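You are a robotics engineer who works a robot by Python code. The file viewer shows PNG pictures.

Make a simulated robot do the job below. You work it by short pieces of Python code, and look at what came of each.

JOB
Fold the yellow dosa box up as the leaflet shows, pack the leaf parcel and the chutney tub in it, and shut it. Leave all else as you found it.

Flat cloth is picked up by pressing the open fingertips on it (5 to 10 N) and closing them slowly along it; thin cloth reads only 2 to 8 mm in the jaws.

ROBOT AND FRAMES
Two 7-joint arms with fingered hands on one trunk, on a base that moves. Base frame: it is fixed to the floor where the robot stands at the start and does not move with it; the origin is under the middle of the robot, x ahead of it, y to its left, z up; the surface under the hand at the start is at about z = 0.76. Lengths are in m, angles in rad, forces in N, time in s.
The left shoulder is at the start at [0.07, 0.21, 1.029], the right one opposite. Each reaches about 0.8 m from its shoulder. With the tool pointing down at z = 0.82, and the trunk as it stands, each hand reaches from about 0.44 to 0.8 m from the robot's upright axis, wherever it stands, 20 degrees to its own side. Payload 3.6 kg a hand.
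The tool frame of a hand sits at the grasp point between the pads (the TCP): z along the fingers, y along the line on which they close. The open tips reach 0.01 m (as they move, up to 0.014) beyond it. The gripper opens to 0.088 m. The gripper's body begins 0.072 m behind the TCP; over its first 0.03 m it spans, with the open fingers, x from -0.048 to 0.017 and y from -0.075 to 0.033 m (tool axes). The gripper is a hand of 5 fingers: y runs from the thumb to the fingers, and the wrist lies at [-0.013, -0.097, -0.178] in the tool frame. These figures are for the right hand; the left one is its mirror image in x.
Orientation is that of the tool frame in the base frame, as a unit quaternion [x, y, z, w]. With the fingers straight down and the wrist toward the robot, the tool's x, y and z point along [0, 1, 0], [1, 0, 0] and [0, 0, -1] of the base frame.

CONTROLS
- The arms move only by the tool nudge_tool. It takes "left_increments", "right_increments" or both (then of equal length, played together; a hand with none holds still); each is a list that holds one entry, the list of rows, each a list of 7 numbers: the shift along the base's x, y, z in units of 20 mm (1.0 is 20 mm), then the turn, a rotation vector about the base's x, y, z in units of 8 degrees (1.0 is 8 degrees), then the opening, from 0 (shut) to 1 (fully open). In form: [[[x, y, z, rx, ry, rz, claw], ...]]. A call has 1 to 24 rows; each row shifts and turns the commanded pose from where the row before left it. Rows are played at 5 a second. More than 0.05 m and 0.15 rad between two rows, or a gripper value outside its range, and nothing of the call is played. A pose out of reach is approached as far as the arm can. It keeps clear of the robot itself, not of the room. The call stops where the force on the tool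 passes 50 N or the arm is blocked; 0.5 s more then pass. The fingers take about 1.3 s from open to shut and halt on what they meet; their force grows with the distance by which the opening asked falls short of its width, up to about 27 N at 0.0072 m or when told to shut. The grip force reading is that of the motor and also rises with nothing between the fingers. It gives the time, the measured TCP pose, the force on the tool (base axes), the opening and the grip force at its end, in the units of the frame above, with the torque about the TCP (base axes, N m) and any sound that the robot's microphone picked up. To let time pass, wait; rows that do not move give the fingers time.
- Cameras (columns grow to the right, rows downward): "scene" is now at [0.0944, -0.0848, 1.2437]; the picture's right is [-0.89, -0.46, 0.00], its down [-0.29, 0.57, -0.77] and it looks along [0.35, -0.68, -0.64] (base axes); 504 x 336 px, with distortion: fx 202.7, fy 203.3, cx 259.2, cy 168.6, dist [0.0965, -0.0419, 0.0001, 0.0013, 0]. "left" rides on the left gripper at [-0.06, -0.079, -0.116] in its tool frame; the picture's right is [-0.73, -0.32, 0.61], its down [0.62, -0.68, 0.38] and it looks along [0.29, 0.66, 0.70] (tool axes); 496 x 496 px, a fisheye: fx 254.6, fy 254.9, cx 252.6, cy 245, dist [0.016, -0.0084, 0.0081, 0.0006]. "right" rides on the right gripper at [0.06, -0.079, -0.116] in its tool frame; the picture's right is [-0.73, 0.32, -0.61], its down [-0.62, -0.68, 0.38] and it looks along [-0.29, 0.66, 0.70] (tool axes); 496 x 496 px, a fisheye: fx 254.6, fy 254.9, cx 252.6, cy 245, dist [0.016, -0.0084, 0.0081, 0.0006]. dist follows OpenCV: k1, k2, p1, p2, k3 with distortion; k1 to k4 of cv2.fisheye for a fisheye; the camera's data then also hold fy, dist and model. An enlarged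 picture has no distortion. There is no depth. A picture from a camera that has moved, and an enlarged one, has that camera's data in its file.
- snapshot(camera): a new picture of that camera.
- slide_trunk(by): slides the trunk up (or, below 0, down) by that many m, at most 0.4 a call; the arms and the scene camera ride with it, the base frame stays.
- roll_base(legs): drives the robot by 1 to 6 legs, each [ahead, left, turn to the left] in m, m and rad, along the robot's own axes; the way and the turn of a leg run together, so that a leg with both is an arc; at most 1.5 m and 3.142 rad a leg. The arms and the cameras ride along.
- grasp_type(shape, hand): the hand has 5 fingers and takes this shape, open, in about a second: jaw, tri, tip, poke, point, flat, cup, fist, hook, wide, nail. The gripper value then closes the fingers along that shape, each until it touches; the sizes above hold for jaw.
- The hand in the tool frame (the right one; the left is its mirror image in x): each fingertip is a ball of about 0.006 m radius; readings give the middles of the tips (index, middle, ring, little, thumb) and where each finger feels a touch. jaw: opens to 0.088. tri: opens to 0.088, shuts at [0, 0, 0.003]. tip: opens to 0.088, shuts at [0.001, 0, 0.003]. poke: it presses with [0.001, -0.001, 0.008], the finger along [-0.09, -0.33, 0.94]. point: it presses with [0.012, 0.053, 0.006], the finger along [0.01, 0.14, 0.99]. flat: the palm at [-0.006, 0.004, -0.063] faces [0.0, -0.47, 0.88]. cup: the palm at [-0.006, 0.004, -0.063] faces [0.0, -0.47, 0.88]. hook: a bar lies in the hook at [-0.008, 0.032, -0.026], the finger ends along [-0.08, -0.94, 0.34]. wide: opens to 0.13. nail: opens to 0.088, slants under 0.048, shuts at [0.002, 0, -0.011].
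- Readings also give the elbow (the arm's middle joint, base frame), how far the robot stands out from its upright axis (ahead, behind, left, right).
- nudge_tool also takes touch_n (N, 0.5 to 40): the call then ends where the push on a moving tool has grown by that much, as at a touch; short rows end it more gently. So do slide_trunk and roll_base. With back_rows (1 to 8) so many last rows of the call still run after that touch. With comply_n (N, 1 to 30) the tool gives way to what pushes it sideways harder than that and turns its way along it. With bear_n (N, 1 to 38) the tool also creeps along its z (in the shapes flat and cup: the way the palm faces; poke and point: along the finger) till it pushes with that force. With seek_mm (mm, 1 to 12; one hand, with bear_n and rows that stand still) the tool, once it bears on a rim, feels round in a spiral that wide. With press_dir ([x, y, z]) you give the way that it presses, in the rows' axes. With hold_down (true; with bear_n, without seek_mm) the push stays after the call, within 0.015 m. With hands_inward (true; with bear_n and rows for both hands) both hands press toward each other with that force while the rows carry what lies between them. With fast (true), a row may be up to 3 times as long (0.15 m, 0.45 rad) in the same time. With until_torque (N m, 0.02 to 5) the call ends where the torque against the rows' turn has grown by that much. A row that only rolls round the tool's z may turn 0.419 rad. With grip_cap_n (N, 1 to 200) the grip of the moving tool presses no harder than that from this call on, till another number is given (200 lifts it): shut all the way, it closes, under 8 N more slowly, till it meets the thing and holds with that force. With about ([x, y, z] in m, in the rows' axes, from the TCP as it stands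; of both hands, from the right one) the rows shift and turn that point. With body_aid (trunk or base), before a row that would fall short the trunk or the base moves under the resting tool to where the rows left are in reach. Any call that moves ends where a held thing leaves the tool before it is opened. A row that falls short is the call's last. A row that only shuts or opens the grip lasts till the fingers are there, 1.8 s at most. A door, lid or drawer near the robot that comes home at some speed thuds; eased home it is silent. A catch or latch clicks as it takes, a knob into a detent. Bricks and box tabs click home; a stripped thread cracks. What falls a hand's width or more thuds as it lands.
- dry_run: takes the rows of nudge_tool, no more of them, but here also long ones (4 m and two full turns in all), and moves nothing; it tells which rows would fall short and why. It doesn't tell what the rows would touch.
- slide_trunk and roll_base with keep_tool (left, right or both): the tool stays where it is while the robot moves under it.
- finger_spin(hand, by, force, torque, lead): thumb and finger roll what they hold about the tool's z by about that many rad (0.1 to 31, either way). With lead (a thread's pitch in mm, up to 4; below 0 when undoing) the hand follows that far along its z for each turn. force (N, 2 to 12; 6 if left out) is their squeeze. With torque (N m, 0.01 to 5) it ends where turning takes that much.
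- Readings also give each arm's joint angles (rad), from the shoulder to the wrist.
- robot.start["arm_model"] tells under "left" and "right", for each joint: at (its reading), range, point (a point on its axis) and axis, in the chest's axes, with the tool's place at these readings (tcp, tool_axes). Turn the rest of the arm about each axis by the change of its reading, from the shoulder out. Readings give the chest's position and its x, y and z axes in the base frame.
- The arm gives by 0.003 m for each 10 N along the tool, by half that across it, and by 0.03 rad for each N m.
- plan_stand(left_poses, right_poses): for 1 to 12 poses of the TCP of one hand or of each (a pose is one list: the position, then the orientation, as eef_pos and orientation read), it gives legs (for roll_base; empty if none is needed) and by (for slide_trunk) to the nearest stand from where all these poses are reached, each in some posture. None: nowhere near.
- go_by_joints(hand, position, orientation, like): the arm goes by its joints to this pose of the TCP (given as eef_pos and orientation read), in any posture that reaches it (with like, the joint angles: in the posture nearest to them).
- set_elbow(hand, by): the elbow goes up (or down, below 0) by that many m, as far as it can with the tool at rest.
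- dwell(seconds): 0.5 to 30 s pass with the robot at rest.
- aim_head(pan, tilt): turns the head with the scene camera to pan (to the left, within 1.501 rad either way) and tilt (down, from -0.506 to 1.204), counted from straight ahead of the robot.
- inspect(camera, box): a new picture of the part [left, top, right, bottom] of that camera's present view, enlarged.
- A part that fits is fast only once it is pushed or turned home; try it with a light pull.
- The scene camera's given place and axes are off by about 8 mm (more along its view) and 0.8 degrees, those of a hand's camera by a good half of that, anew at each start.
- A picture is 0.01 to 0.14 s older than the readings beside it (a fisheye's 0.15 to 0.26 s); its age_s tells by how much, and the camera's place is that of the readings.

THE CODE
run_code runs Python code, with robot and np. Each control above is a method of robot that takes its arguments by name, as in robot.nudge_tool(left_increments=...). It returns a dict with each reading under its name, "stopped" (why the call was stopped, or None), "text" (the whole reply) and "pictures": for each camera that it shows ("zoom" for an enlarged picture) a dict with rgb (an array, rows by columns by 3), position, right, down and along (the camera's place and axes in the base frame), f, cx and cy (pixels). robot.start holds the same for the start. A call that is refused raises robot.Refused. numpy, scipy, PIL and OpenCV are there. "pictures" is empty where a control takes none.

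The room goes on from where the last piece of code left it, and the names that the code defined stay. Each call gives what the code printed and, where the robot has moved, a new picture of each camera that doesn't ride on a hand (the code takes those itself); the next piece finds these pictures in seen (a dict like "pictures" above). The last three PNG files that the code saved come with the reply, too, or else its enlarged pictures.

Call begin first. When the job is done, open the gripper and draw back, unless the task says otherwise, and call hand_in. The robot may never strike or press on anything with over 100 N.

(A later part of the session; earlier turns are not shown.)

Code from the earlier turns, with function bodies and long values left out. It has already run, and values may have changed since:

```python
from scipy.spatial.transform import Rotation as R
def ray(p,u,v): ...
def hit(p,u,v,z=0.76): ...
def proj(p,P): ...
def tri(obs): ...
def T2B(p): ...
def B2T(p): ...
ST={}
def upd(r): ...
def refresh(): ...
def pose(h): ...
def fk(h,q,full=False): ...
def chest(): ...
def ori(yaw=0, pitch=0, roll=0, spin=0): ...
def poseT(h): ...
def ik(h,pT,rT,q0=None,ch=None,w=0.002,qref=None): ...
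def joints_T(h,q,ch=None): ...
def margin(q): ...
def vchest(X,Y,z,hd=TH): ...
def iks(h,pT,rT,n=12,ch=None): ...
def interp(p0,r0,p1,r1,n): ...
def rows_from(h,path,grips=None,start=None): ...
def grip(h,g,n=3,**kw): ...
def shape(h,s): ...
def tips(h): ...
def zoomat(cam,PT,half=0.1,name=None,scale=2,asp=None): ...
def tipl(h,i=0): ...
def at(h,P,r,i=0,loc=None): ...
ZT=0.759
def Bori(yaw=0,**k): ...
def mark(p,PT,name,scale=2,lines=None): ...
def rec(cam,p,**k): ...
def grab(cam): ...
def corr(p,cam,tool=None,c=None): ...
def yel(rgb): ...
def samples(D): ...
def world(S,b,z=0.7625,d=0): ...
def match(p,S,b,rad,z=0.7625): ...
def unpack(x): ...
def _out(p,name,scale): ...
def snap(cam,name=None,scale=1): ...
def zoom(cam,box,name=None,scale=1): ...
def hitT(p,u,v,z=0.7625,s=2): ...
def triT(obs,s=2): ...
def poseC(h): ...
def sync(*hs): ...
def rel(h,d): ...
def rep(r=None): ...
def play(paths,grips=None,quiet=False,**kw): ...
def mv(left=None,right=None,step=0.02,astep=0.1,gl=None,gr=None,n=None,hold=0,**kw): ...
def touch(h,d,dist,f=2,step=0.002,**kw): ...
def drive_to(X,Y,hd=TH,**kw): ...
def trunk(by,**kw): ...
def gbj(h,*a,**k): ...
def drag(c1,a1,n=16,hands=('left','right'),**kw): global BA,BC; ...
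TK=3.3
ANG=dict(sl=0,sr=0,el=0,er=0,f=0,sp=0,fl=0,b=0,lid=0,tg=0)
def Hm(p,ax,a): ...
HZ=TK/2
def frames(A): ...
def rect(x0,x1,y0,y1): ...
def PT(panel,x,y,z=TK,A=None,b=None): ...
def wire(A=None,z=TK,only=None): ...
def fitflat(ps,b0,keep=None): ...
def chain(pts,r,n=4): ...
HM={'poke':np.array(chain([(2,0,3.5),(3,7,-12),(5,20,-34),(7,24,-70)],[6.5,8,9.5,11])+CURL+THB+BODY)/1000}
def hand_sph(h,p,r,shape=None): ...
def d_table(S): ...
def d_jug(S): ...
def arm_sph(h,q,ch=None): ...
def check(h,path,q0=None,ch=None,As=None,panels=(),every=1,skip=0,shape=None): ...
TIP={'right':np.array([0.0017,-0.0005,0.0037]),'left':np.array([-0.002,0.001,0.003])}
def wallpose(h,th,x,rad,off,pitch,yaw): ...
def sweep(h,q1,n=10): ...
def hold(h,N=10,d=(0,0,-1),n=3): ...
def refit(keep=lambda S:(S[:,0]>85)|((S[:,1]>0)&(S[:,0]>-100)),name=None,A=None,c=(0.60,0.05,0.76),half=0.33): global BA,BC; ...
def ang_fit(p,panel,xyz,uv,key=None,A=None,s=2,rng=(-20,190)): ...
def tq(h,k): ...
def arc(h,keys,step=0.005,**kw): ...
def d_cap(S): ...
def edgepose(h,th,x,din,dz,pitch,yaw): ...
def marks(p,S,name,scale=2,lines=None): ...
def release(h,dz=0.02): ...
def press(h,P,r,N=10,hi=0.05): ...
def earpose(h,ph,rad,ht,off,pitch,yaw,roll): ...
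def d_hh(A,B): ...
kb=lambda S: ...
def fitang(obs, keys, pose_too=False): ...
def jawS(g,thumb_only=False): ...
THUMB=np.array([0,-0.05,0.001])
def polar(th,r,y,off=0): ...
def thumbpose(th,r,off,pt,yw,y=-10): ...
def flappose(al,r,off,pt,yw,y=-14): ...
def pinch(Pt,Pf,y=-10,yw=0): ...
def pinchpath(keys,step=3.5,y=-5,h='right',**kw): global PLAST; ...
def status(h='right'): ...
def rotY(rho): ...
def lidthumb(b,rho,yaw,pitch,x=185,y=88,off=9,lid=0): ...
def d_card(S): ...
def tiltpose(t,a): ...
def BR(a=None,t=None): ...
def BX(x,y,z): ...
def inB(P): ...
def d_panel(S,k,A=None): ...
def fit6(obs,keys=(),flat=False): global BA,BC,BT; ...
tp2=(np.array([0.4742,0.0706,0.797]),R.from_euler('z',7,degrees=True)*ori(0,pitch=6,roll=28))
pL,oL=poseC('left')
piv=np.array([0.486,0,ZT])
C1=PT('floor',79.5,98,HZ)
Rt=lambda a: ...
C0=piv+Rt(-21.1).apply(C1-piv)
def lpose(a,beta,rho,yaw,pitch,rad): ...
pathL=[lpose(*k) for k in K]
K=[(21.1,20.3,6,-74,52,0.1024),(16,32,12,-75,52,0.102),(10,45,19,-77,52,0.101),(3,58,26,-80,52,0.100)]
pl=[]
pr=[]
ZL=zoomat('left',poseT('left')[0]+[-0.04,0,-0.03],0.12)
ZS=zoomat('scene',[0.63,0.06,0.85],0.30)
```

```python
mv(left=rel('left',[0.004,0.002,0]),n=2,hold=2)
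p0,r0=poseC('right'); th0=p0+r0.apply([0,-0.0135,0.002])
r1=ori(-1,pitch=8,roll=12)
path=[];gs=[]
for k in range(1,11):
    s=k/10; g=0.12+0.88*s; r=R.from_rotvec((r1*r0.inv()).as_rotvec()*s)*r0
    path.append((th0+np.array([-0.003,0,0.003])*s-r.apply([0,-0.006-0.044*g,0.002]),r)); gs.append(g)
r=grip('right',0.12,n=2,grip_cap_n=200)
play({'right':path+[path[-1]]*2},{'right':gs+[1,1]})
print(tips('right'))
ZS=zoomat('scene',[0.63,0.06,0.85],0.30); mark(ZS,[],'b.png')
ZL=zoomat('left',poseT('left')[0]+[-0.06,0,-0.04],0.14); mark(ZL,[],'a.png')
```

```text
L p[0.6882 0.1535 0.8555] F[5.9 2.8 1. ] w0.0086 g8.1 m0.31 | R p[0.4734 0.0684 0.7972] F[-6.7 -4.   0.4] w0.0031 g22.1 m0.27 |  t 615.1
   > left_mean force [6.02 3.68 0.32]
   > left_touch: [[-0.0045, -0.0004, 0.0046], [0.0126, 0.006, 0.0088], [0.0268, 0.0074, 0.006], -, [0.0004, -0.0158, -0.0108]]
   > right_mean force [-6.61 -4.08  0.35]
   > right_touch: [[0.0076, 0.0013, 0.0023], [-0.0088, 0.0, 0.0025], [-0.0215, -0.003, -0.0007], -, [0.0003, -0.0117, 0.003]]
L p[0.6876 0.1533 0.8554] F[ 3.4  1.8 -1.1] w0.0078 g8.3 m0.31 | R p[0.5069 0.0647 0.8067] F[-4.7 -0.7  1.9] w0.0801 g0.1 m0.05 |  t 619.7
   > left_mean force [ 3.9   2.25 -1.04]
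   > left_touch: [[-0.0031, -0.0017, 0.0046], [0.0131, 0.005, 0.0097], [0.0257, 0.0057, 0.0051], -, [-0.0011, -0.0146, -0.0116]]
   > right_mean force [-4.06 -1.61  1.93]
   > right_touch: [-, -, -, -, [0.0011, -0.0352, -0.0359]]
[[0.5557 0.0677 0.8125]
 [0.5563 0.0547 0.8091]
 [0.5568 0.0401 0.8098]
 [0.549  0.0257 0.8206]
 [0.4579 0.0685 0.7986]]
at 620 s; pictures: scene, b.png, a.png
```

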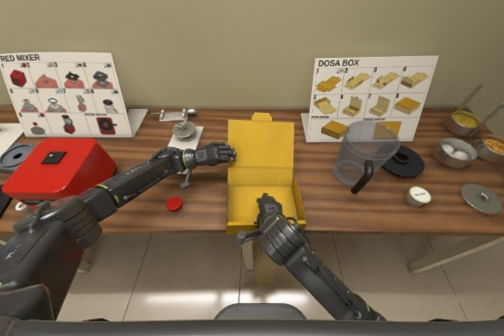

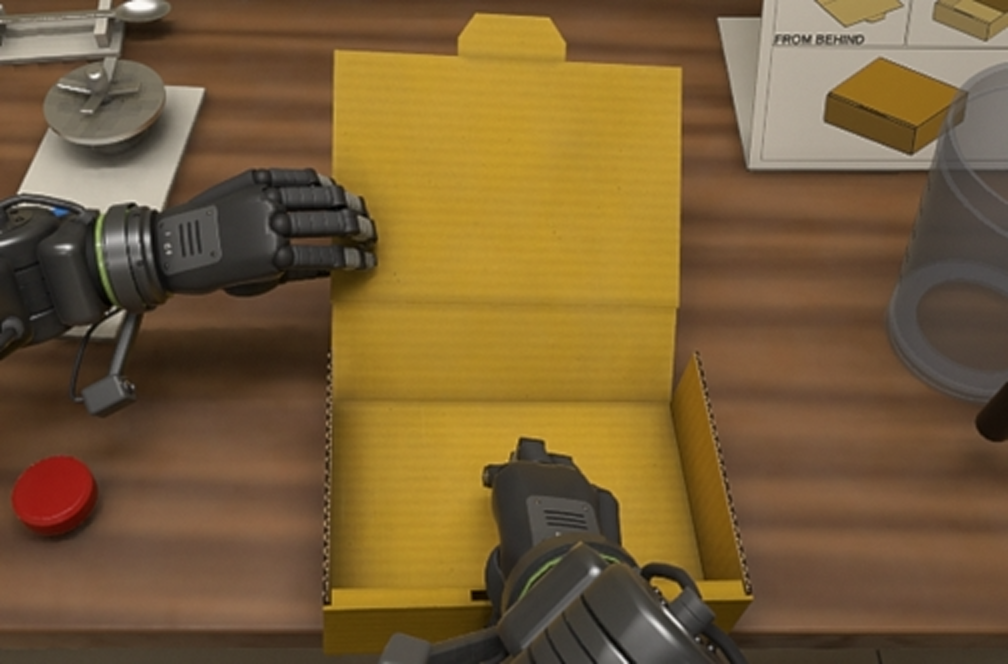

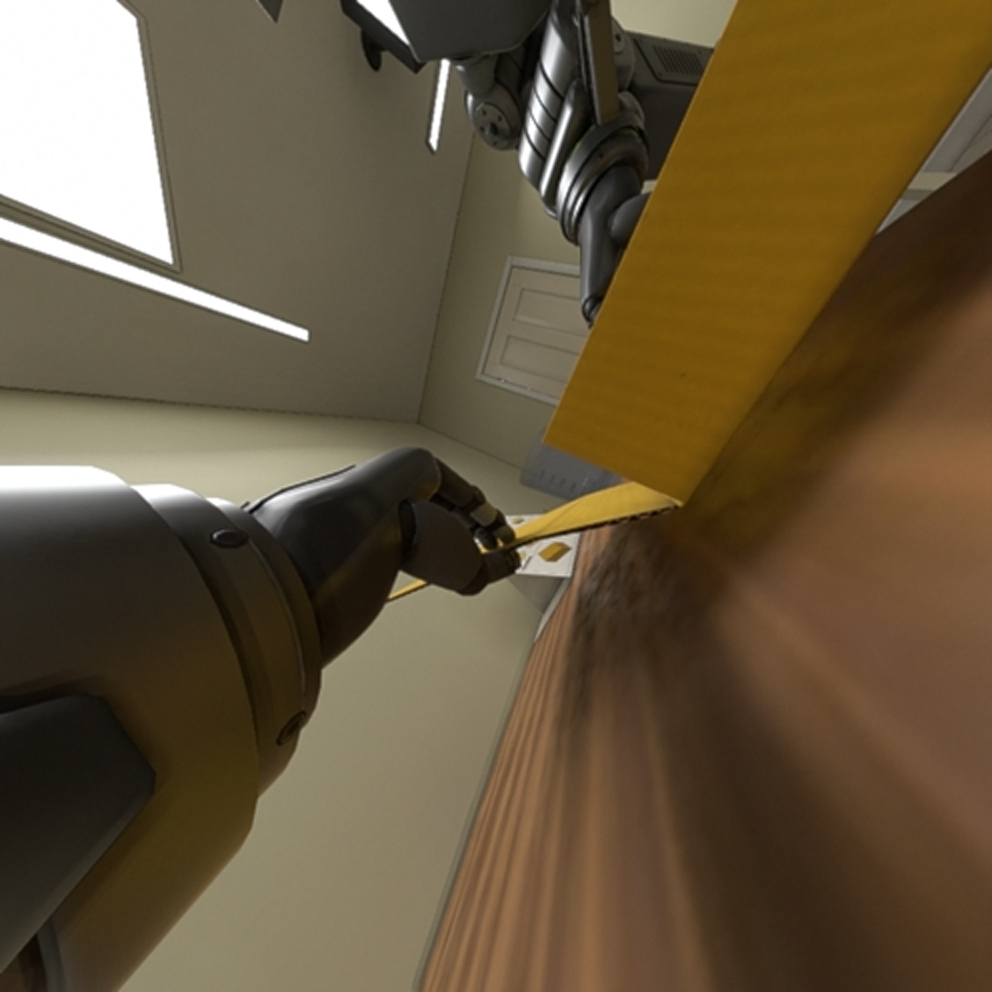

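```python
mv(right=(rel('right',[-0.006,0,-0.016]),ori(-1,pitch=8,roll=6)),step=0.004,hold=1)
for i in range(4):
    r=mv(right=rel('right',[0,0,-0.006]),step=0.003,hold=2); print(tips('right')[:3,2])
    if B2T(ST['right_mean force'])[2]>8: break
ZS=zoomat('scene',[0.63,0.06,0.85],0.30); mark(ZS,[],'b.png')
ZL=zoomat('left',poseT('left')[0]+[-0.06,0,-0.04],0.14); mark(ZL,[],'a.png')
```

```text
L p[0.6877 0.1534 0.8558] F[ 2.5  2.1 -0.6] w0.0079 g8.4 m0.30 | R p[0.501  0.0651 0.7915] F[-3.4 -0.2  2.4] w0.0779 g0.0 m0.01 |  t 623.8
   > left_touch: [[-0.0036, -0.0002, 0.0056], [0.0134, 0.0061, 0.0087], [0.0274, 0.0074, 0.0059], -, [-0.0016, -0.0154, -0.01]]
   > right_touch: [-, -, -, -, [0.0029, -0.0347, -0.0381]]
L p[0.6877 0.1535 0.856 ] F[ 3.6  1.5 -0.8] w0.008 g8.4 m0.30 | R p[0.4999 0.0662 0.7854] F[-3.8 -0.   4.5] w0.0779 g0.1 m0.02 |  t 625.0
   > left_mean force [ 3.5   1.83 -0.22]
   > left_touch: [[-0.0039, 0.0, 0.0063], [0.0127, 0.006, 0.0084], [0.0261, 0.0074, 0.0048], -, [-0.0014, -0.0154, -0.0099]]
   > right_mean force [-4.69  0.39  4.45]
   > right_touch: [-, -, -, -, [0.0028, -0.0345, -0.038]]
[0.7907 0.7887 0.7909]
L p[0.687  0.1539 0.855 ] F[ 3.4  1.4 -0.8] w0.0079 g8.2 m0.30 | R p[0.4984 0.0663 0.7835] F[-9.1 -0.8 14.2] w0.0775 g0.1 m0.03 |  t 626.2
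   > left_mean force [ 3.76  1.46 -0.48]
   > left_touch: [[-0.0034, 0.001, 0.0064], [0.0128, 0.0076, 0.0093], [0.0256, 0.0077, 0.0046], -, [-0.0012, -0.0154, -0.0095]]
   > right_mean force [-8.63  0.04 14.01]
   > right_touch: [-, -, -, -, [0.003, -0.034, -0.0404]]
[0.7886 0.7866 0.7887]
at 627 s; pictures: scene, b.png, a.png
```

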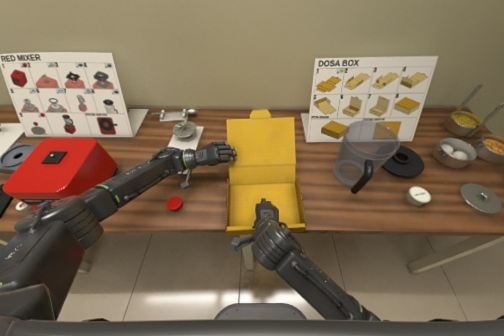

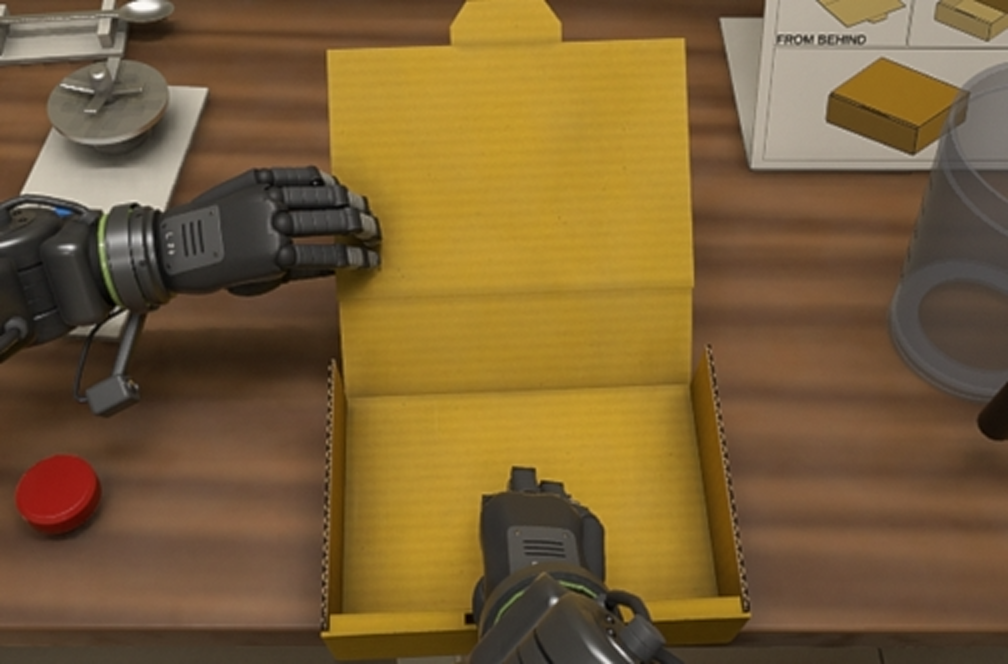

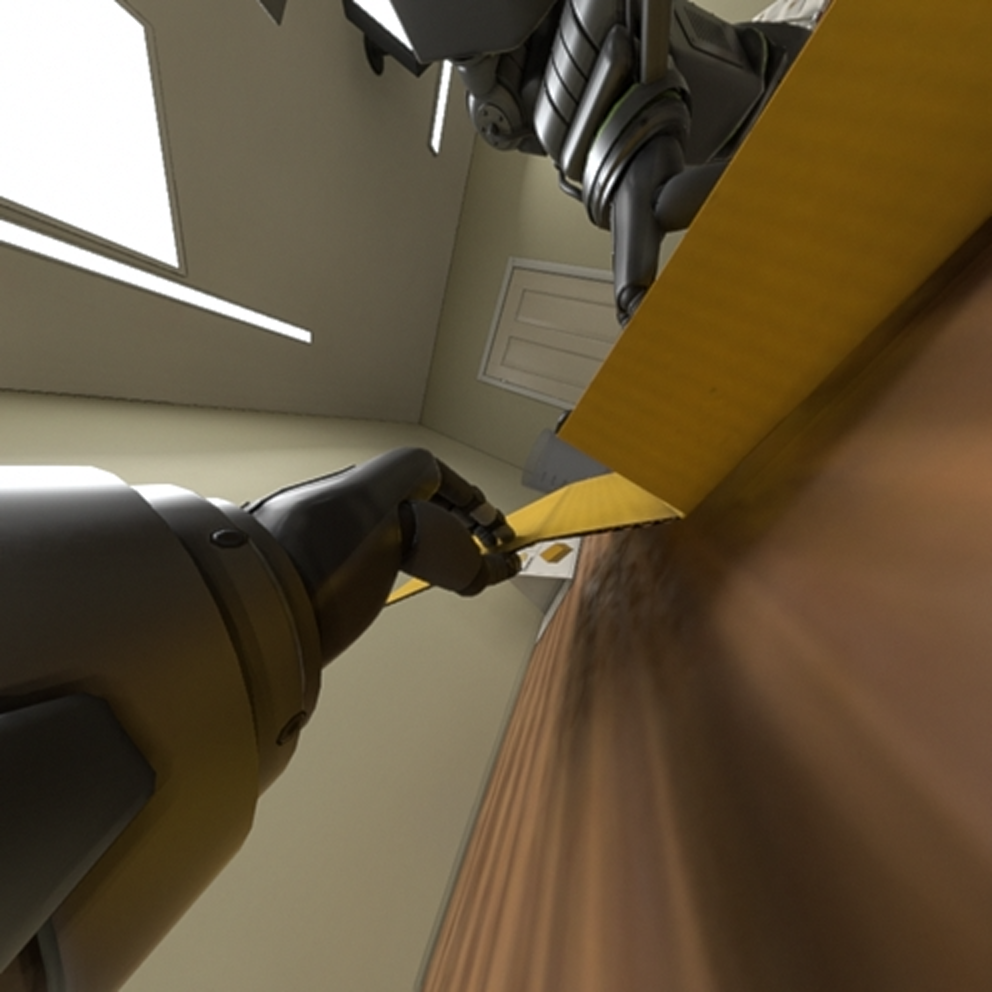

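```python
mv(right=rel('right',[-0.002,0,0.012]),step=0.003,hold=1)
mv(right=(rel('right',[-0.010,0,0.012]),ori(-1,pitch=14,roll=14)),step=0.003,hold=1)
mv(right=(rel('right',[-0.004,0,0.065]),ori(10,pitch=22,roll=18)),step=0.008,hold=1)
shape('right','poke')
ZS=zoomat('scene',[0.63,0.06,0.85],0.30); mark(ZS,[],'b.png')
ZL=zoomat('left',poseT('left')[0]+[-0.06,0,-0.04],0.14); mark(ZL,[],'a.png')
```

```text
L p[0.6875 0.153  0.8555] F[3.8 2.5 0.2] w0.0079 g8.0 m0.30 | R p[0.4983 0.0653 0.7922] F[-2.9 -1.1  1.2] w0.0777 g0.0 m0.01 |  t 630.3
   > left_touch: [[-0.0046, 0.0008, 0.0047], [0.0128, 0.0072, 0.0088], -, -, [-0.0008, -0.0147, -0.0111]]
   > right_touch: [-, -, -, -, [0.0017, -0.0327, -0.0397]]
L p[0.6869 0.1529 0.8553] F[ 1.3 -0.5 -0.5] w0.0057 g7.7 m0.31 | R p[0.4899 0.0663 0.8027] F[-0.1 -0.1  0.6] w0.0773 g0.0 m0.19 |  t 631.9
   > left_touch: [[-0.0051, -0.0006, 0.0057], [0.0121, 0.003, 0.007], -, -, [-0.0024, -0.0103, -0.0108]]
   > right_touch: [-, -, -, -, [0.0079, -0.0259, -0.051]]
L p[0.687  0.1526 0.8548] F[0.6 0.1 0.6] w0.0018 g8.3 m0.31 | R p[0.4864 0.0657 0.8666] F[-0.1  0.1  1. ] w0.0827 g0.0 m0.12 |  t 634.4
   > left_touch: [[-0.0041, -0.0005, 0.0046], [0.0085, -0.002, 0.0041], -, -, [-0.0004, -0.006, -0.0009]]
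at 636 s; pictures: scene, b.png, a.png
```

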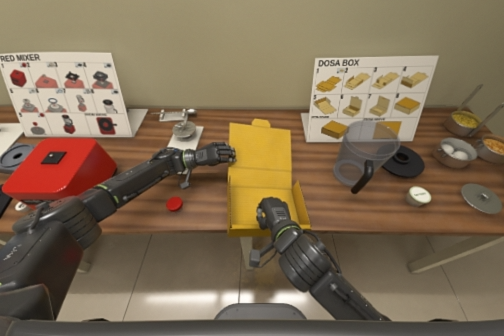

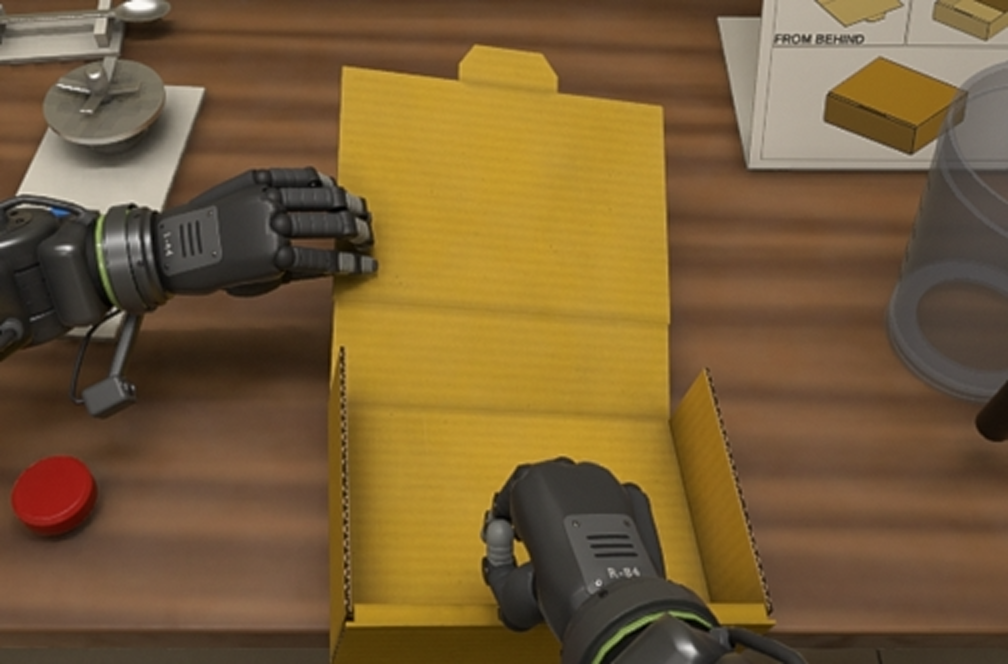

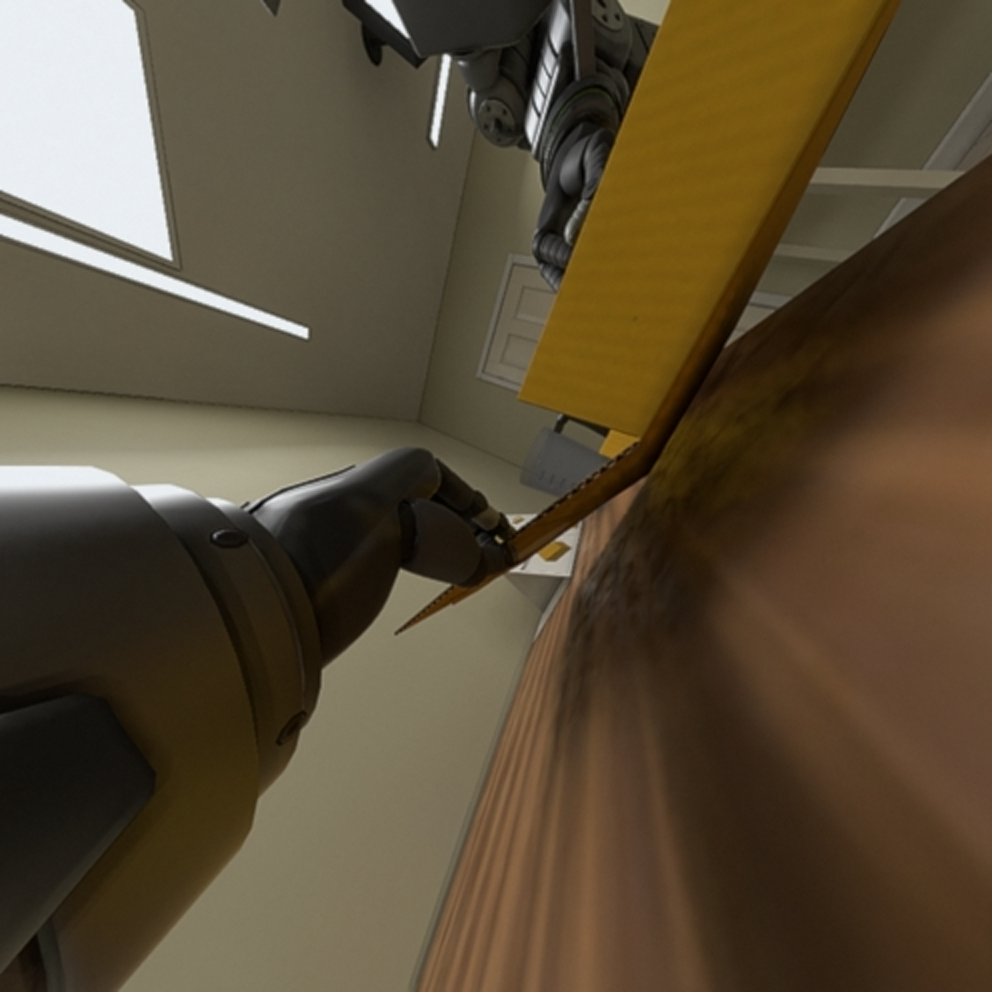

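```python
oR=ori(45,pitch=12)
tA=at('right',[0.565,0.04,0.86],oR,loc=TIP['right']); mv(right=(rel('right',[0.01,0,0.02]),None),quiet=True); mv(right=tA,step=0.012,quiet=True)
for X,z in[(0.565,0.80),(0.568,0.788),(0.574,0.778),(0.58,0.771)]:
    r=mv(right=at('right',[X,0.04,z],oR,loc=TIP['right']),step=0.005,hold=2)
    if np.linalg.norm(ST['right_mean force'])>10: break
ZS=zoomat('scene',[0.63,0.06,0.85],0.30); mark(ZS,[],'b.png')
ZL=zoomat('left',poseT('left')[0]+[-0.06,0,-0.04],0.14); mark(ZL,[],'a.png')
```

```text
L p[0.6871 0.1524 0.8547] F[-0.4  0.4 -0.3] w0.0007 g7.7 m0.32 | R p[0.5678 0.0379 0.8051] F[ 0.5 -0.8  0.9] w0.0 g0.1 m0.48 |  t 642.1
   > left_mean force [-0.29  0.18  0.18]
   > left_touch: [[-0.0059, -0.0023, 0.0055], [0.009, -0.0021, 0.0048], -, -, [-0.0016, -0.0079, -0.0019]]
   > right_mean force [ 0.05  0.24 -0.27]
L p[0.6871 0.1524 0.8547] F[-1.   0.4  0.3] w0.0012 g8.1 m0.31 | R p[0.5694 0.036  0.7915] F[-0.4 -0.5  0.8] w0.0 g0.1 m0.52 |  t 643.7
   > left_mean force [-0.41 -0.   -0.86]
   > left_touch: [[-0.0063, -0.0023, 0.0047], [0.0101, -0.0012, 0.0049], -, -, [-0.001, -0.0093, -0.0039]]
   > right_mean force [0.3  0.09 1.07]
   > right_touch: [[0.0036, 0.0028, 0.0075], -, -, -, -]
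L p[0.6864 0.1524 0.8547] F[-0.8  0.4 -3. ] w0.0003 g7.7 m0.31 | R p[0.5763 0.0362 0.7839] F[-0.2  0.5  8.4] w0.0 g0.0 m0.55 |  t 645.1
   > left_mean force [-0.67 -0.47 -3.23]
   > left_touch: [[-0.0049, -0.0043, 0.0037], [0.0122, 0.0017, 0.0078], -, -, [-0.0006, -0.015, -0.0107]]
   > right_mean force [-0.47  0.13  8.06]
   > right_touch: [[0.0041, 0.003, 0.0078], -, -, -, -]
L p[0.686  0.1513 0.8538] F[-1.9 -0.9 -5.2] w0.0009 g7.7 m0.30 | R p[0.5817 0.0371 0.7803] F[-3.1 -0.3 12.6] w0.0 g0.0 m0.58 |  t 646.1
   > left_mean force [-1.32 -1.12 -5.6 ]
   > left_touch: [[-0.0033, -0.0056, 0.0037], [0.0123, 0.0031, 0.009], -, -, [-0.001, -0.0169, -0.0106]]
   > right_mean force [-2.45 -0.18 12.65]
   > right_touch: [[0.0043, 0.002, 0.0086], -, -, -, -]
at 646 s; pictures: scene, b.png, a.png
```

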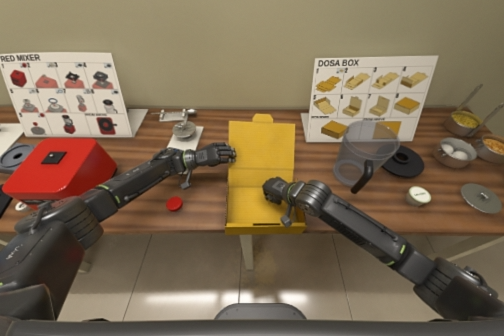

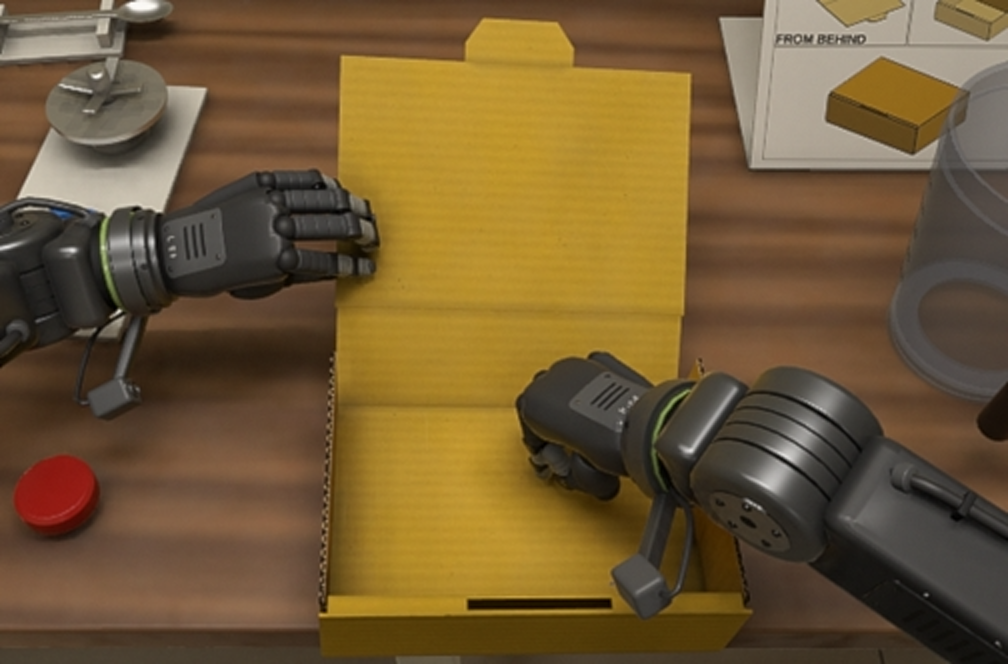

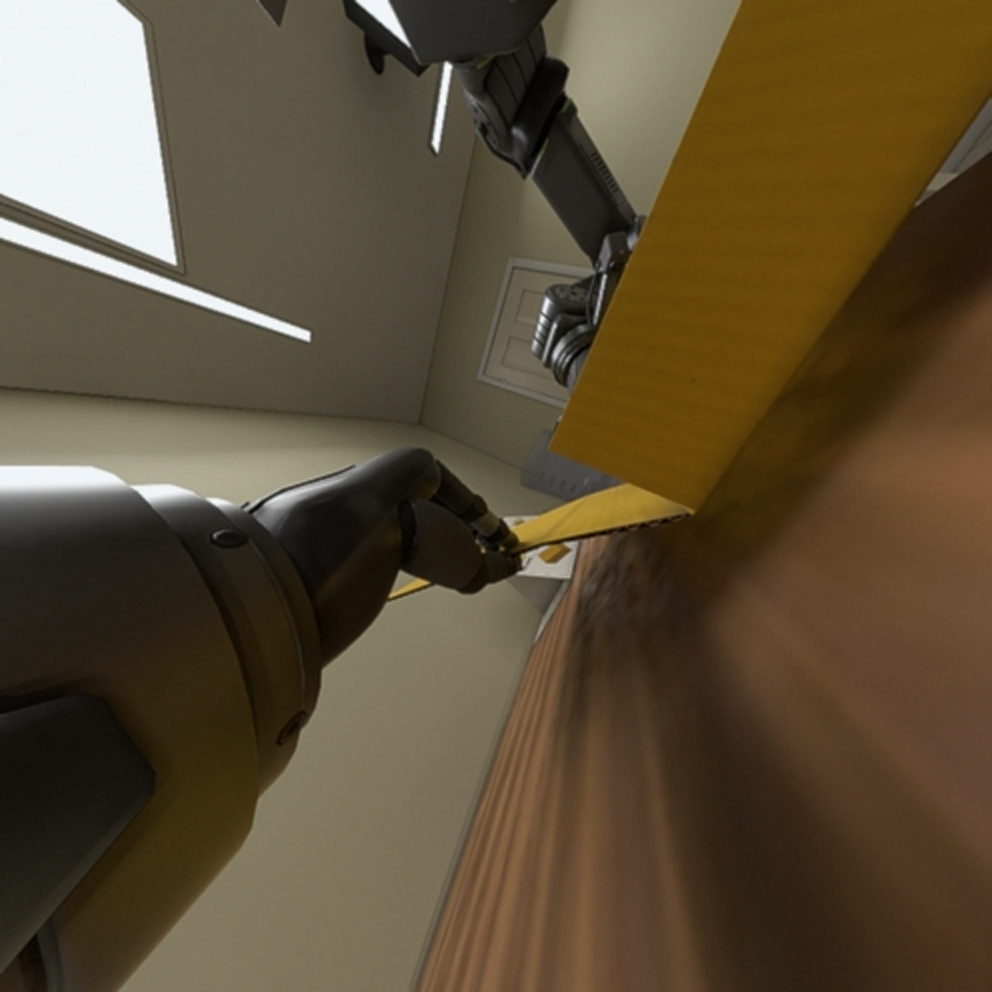

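```python
hold('right',12,n=2)
t=(rel('left',[-0.016,0,-0.006]),poseC('left')[1]); S=hand_sph('left',*t,'jaw0'); print(d_cap(S).min(),d_table(S).min())
mv(left=t,step=0.003,hold=3); print(tips('right')[0])
ZS=zoomat('scene',[0.63,0.06,0.85],0.30); mark(ZS,[],'b.png')
ZL=zoomat('left',poseT('left')[0]+[-0.06,0,-0.04],0.14); mark(ZL,[],'a.png')
```

```text
L p[0.6861 0.1515 0.854 ] F[-1.2 -1.1 -5.3] w0.0009 g7.9 m0.30 | R p[0.5818 0.0369 0.7807] F[-3.6 -0.7 12.3] w0.0 g0.1 m0.57 |  t 647.2
   > left_mean force [-1.35 -0.67 -6.22]
   > left_touch: [[-0.0048, -0.0044, 0.0047], [0.0135, 0.0029, 0.0087], -, -, [-0.0005, -0.0159, -0.0101]]
   > right_mean force [-3.15 -0.75 13.22]
   > right_still pressing with: 12
   > right_touch: [[0.0043, 0.0023, 0.008], -, -, -, -]
0.01248267531774673 0.031652845468221245
L p[0.6722 0.1541 0.8471] F[ 1.4  4.8 -3.1] w0.0009 g7.3 m0.33 | R p[0.5832 0.0364 0.7754] F[ 1.2 -2.  12. ] w0.0 g0.1 m0.59 |  t 649.6
   > left_mean force [ 1.52  4.99 -2.03]
   > left_touch: [[-0.0036, -0.004, 0.0046], [0.0124, 0.0049, 0.0089], -, -, [-0.0009, -0.0169, -0.0104]]
   > right_mean force [-0.95 -1.99  9.39]
   > right_still pressing with: 12
   > right_touch: [[0.0025, 0.0092, 0.0099], -, -, -, -]
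[0.5872 0.0412 0.7725]
at 650 s; pictures: scene, b.png, a.png
```

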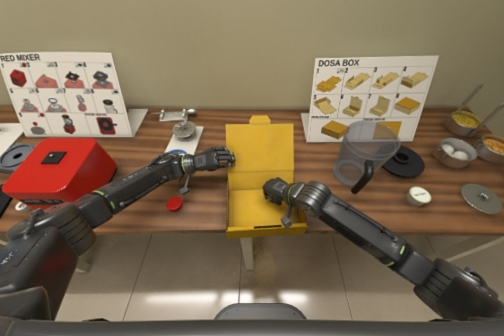

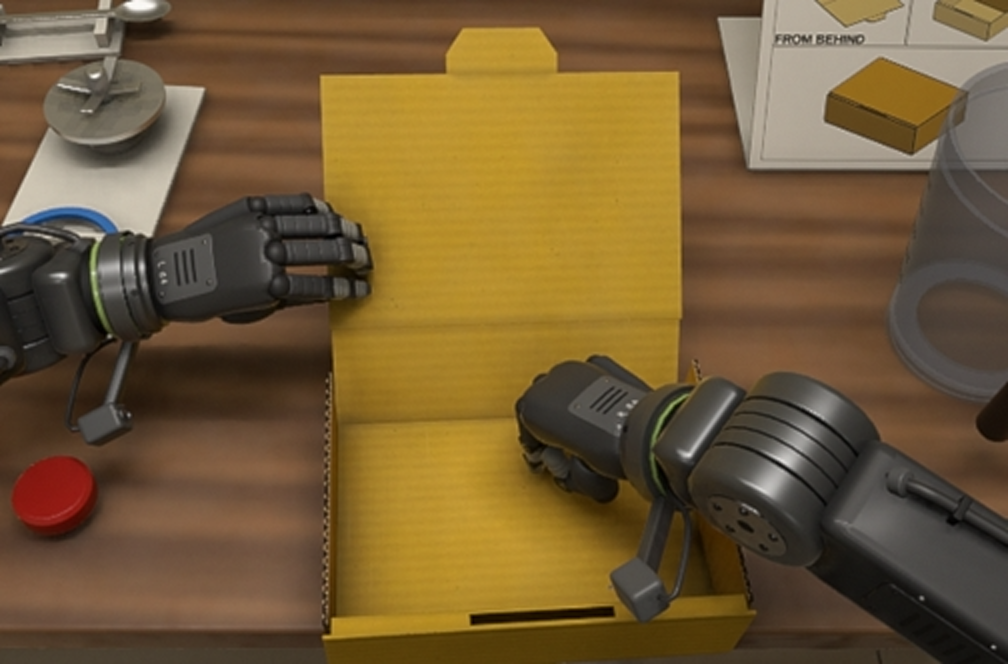

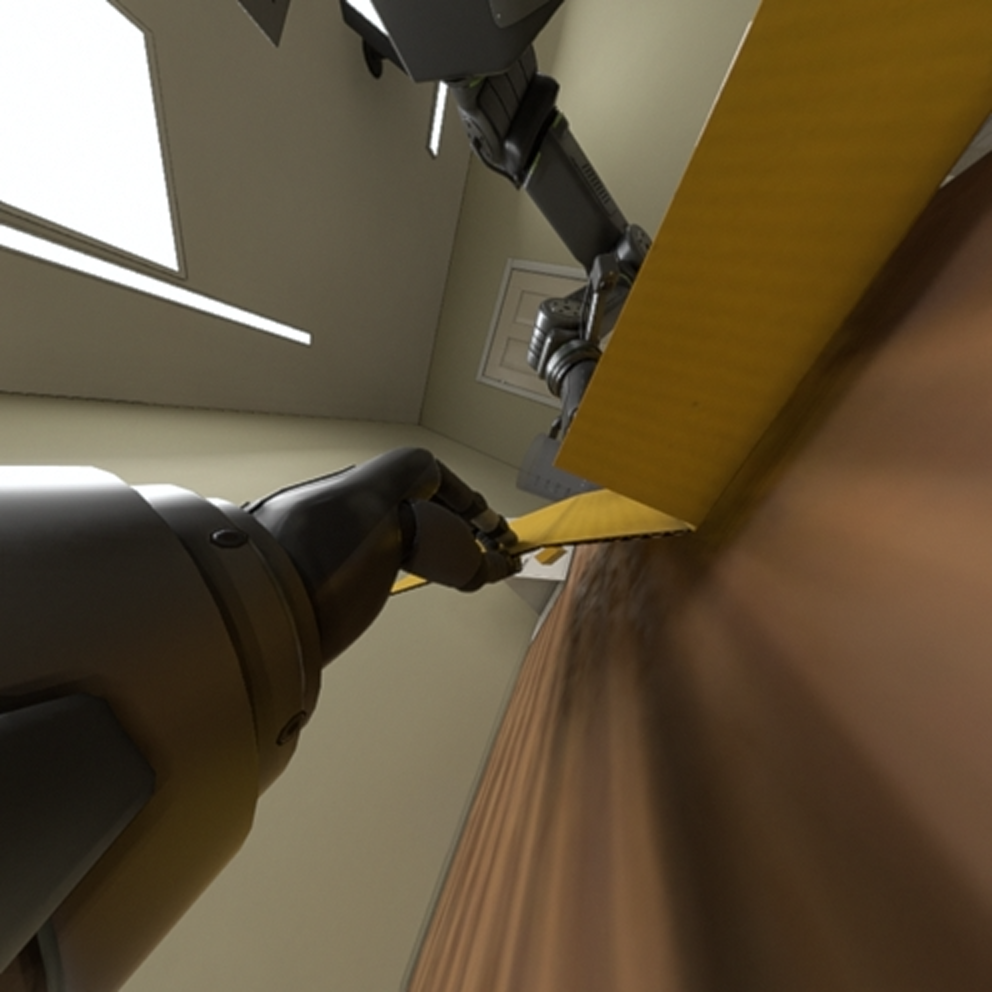

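```python
hold('right',18,n=2)
r=grip('left',0.2,n=2,grip_cap_n=200); r=grip('left',0.5,n=2); r=grip('left',1.0,n=3); rep(r)
hold('right',18,n=3); print(tips('right')[0])
ZS=zoomat('scene',[0.63,0.06,0.85],0.30); mark(ZS,[],'b.png')
ZL=zoomat('left',poseT('left')[0]+[-0.06,0,-0.04],0.14); mark(ZL,[],'a.png')
```

```text
L p[0.6728 0.1548 0.8456] F[ 0.7  4.7 -5.1] w0.001 g8.1 m0.32 | R p[0.5837 0.0374 0.774 ] F[ 1.5 -1.2 15.7] w0.0 g0.0 m0.60 |  t 650.5
   > left_mean force [ 0.66  5.06 -4.06]
   > left_touch: [[-0.0034, -0.0043, 0.0055], [0.0118, 0.0054, 0.0089], -, -, [-0.0009, -0.0171, -0.0099]]
   > right_mean force [ 1.39 -2.01 14.13]
   > right_still pressing with: 18
   > right_touch: [[0.004, 0.0073, 0.0087], -, -, -, -]
L p[0.6726 0.1542 0.8457] F[ 0.7  0.7 -0.6] w0.0853 g0.1 m0.33 | R p[0.5832 0.0375 0.77  ] F[ 3.  -0.6 16.9] w0.0 g0.0 m0.62 |  t 656.3
   > left_mean force [ 0.2   0.24 -0.12]
   > right_mean force [ 2.71  0.07 17.63]
   > right_still pressing with: 18
   > right_touch: [[0.0025, 0.007, 0.0093], -, -, -, -]
L p[0.6736 0.1535 0.8466] F[-0.1  0.6  0.5] w0.0853 g0.1 m0.34 | R p[0.5832 0.0375 0.77  ] F[ 1.4  0.2 18.2] w0.0 g0.1 m0.62 |  t 657.3
   > left_mean force [ 0.01  0.01 -0.11]
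   > right_mean force [ 2.51 -0.17 18.08]
   > right_still pressing with: 18
   > right_touch: [[0.003, 0.0072, 0.009], -, -, -, -]
[0.5854 0.0407 0.7682]
at 657 s; pictures: scene, b.png, a.png
```

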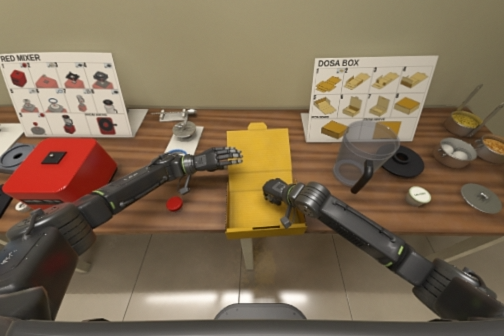

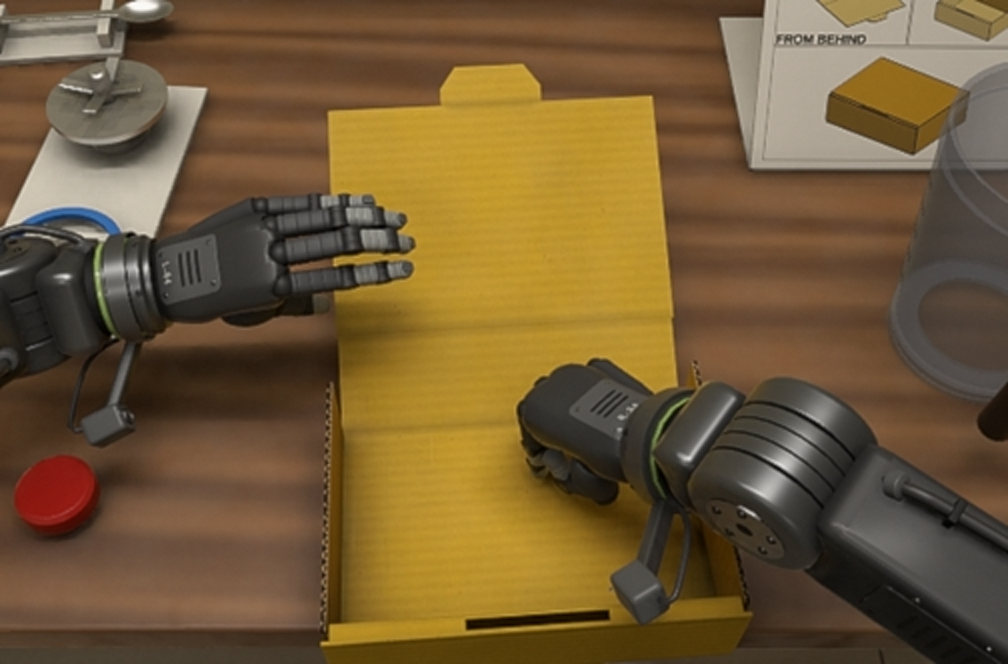

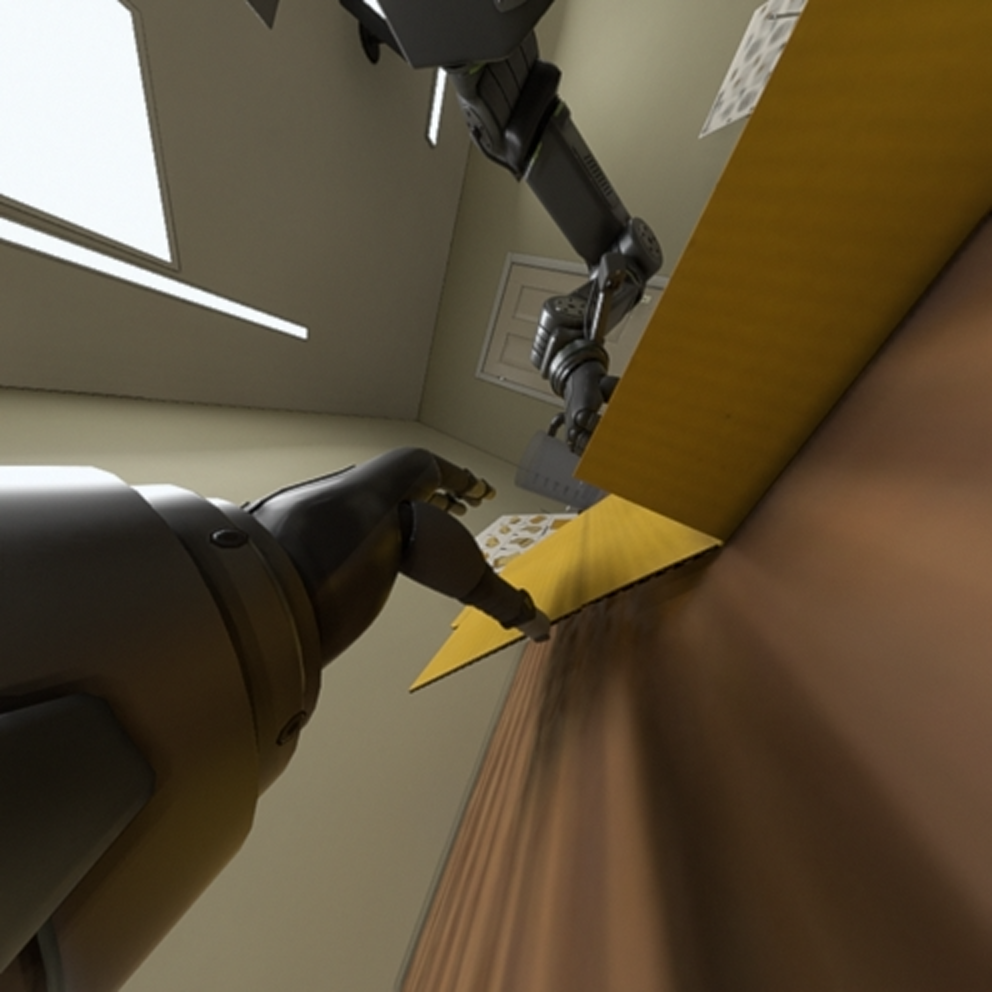

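```python
ANG.update(b=30,lid=-5); BT=np.zeros(3)
fit6([(ZS,'lid',(301.7,112.8,TK),(328,112)),(ZS,'lid',(301.7,-112.8,TK),(652,96)),(ZS,'lid',(143,-112.8,TK),(674,317)),(ZS,'b',(81,111,TK),(345,430)),(ZS,'sl',(78,173.7,HZ),(330,383)),(ZS,'sr',(78,-173.7,HZ),(695,361)),(ZS,'f',(-143,113,0),(320,644)),(ZS,'f',(-143,-113,0),(752,613)),
 (ZL,'lid',(301.7,112.8,HZ),(410,691)),(ZL,'sl',(78,173.7,0),(574,479)),(ZL,'sl',(78,112,0),(723,543))],('b','lid'),flat=True)
print(inB(tips('right')[0]))
def lidthumb(b,rho,yaw,pitch,x=205,y=90,off=9,lid=0):
    return at('left',PT('lid',x,y,-off,{'b':b,'lid':lid}),rotY(rho)*Bori(yaw,pitch=pitch),loc=THUMB)
LK=[(28,5,-74,52,205,130,18),(28,5,-74,52,205,90,18),(40,12,-76,55,205,90,14),(55,24,-80,58,205,90,12),(70,36,-86,60,205,90,10),(85,48,-92,60,205,90,10),(97,56,-98,60,205,90,10)]
path=[lidthumb(*k) for k in LK]
print([int(d_card(hand_sph('left',*t)).min()*1000) for t in path],[int(d_cap(hand_sph('left',*t)).min()*1000) for t in path])
check('left',path,As=[{'b':k[0],'lid':0} for k in LK],panels=('lid','b','sl'),skip=9)
SR=hand_sph('right',*poseT('right')); print([int(d_hh(hand_sph('left',*t),SR)*1000) for t in path],[int(d_panel(SR,k,{'b':91,'lid':15}).min()*1000) for k in('b','lid')])
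```

```text
box [0.5424 0.0492] yaw 4.1 z 0.0 tilt,roll [0. 0.] {'b': 29.3, 'lid': -3.1} err [1.2 1.3 1.4 2.4 2.5 1.8 1.4 1.4 1.4 0.7 3.8]
[ 42.2841 -11.5285   9.2219]
[39, 38, 51, 64, 84, 111, 126] [51, 70, 71, 64, 59, 59, 63]
0 [0.739 0.165 0.843] e0,0.00 m0.38 tab36(0) jug325 lid:30(30) b:80(9) sl:101(68) [ 0.9  0.5 -1.2  0.8 -0.1  1.   1. ]
1 [0.742 0.125 0.843] e0,0.00 m0.46 tab36(0) jug286 lid:17(9) b:59(9) sl:62(68) [ 0.9  0.4 -1.3  0.8 -0.1  1.   1. ]
2 [0.721 0.125 0.871] e0,0.00 m0.47 tab63(0) jug285 lid:20(9) b:63(9) sl:67(68) [ 0.9  0.5 -1.2  1.  -0.1  0.9  0.9]
3 [0.687 0.124 0.897] e0,0.00 m0.43 tab69(68) jug286 lid:20(9) b:66(9) sl:76(68) [ 0.8  0.6 -1.1  1.2 -0.1  1.   0.7]
4 [0.646 0.123 0.911] e0,0.00 m0.38 tab73(68) jug283 lid:20(9) b:71(9) sl:74(9) [ 0.8  0.7 -1.1  1.3 -0.2  1.   0.6]
5 [0.607 0.12  0.913] e0,0.00 m0.42 tab78(68) jug280 lid:19(9) b:76(9) sl:77(9) [ 0.8  0.8 -1.1  1.5 -0.3  1.   0.4]
6 [0.575 0.118 0.908] e0,0.00 m0.46 tab83(68) jug280 lid:17(9) b:81(9) sl:80(9) [ 0.8  0.9 -1.2  1.6 -0.4  1.   0.4]
[164, 148, 135, 114, 93, 79, 75] [1, -1]
at 657 s; pictures: none, as the robot has not moved
```

```python
release('right',0.015)
press('right',PT('floor',10,-30),Bori(45,pitch=14),16,hi=0.012)
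SR=hand_sph('right',*poseT('right')); print([int(d_panel(SR,k,{'b':91,'lid':20}).min()*1000) for k in('b','lid','sr','fl')])
mv(left=rel('left',[0,0.03,0.0]),step=0.008,quiet=True)
mv(left=path[0],step=0.008,quiet=True)
ZL=zoomat('left',PT('lid',200,110),0.1); mark(ZL,tips('left')[4:],'a.png',lines=wire(only=['b','lid','sl']))
```

```text
L p[0.6722 0.154  0.846 ] F[-0.2  0.1 -0.1] w0.0853 g0.0 m0.34 | R p[0.5561 0.02   0.7711] F[ 0.4 -0.4 16.8] w0.0 g0.0 m0.55 |  t 664.2
   > left_mean force [-0.2   0.15 -0.11]
   > right_mean force [ 0.37 -0.52 14.2 ]
   > right_still pressing with: 16
   > right_touch: [[0.0035, 0.0027, 0.0089], -, -, -, -]
[ 10.8823 -28.1313   9.1254]
[28, 21, 20, 23]
at 668 s; pictures: scene, a.png
```

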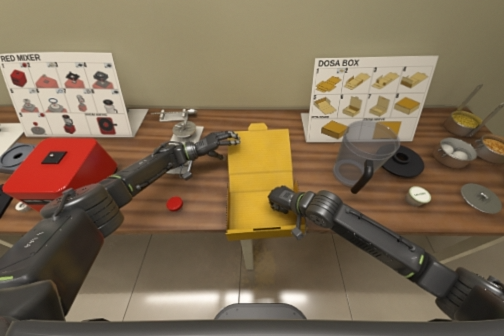

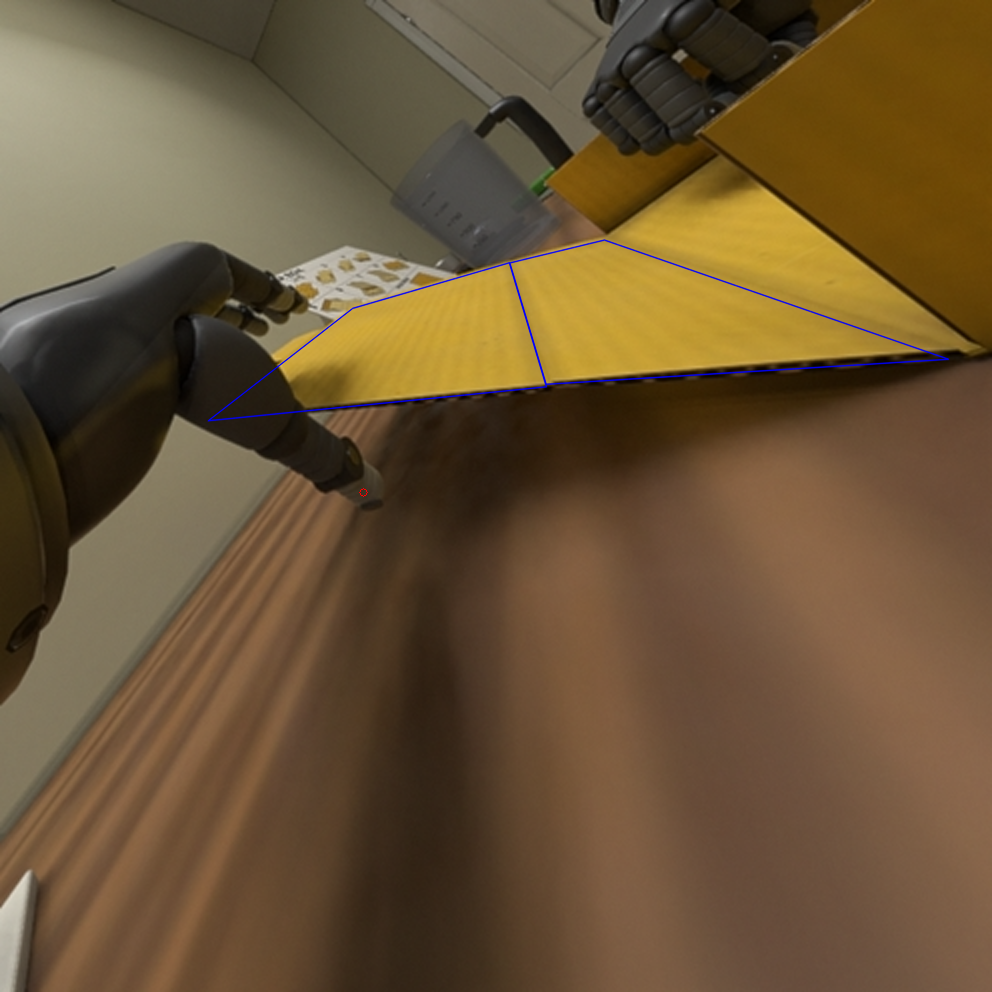

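```python
mv(left=path[1],step=0.006,quiet=True)
arc('left',path[2:5],step=0.007)
ZS=zoomat('scene',[0.60,0.06,0.87],0.25); mark(ZS,[],'a.png',lines=wire({'b':70,'lid':15},only=['b','lid']))
arc('left',path[5:6],step=0.006)
ZS=zoomat('scene',[0.60,0.06,0.87],0.25); mark(ZS,[],'b.png',lines=wire({'b':85,'lid':15},only=['b','lid']))
ZL=zoomat('left',PT('floor',80,112,60),0.08); mark(ZL,[],'c.png')
```

```text
L p[0.6485 0.1247 0.911 ] F[ 0.2  2.  -0.8] w0.077 g0.0 m0.38 | R p[0.5562 0.0171 0.7691] F[-1.  -2.6 16.2] w0.0 g0.1 m0.55 |  t 675.3
   > left_mean force [ 0.82  1.55 -1.47]
   > left_touch: [-, -, -, -, [-0.0044, -0.0415, -0.0177]]
   > right_mean force [-0.27 -1.95 16.11]
   > right_still pressing with: 16
   > right_touch: [[0.0061, -0.0084, 0.0052], -, -, -, -]
L p[0.6099 0.1232 0.9118] F[ 0.9  1.4 -0.8] w0.079 g0.2 m0.40 | R p[0.5563 0.0172 0.769 ] F[-0.7 -1.4 15.7] w0.0 g0.0 m0.55 |  t 677.7
   > left_mean force [ 0.92  1.64 -1.18]
   > left_touch: [-, -, -, -, [-0.0049, -0.0415, -0.0191]]
   > right_mean force [-0.6  -2.4  15.86]
   > right_still pressing with: 16
   > right_touch: [[0.0051, -0.0085, 0.0054], -, -, -, -]
at 678 s; pictures: scene, a.png, b.png, c.png
```

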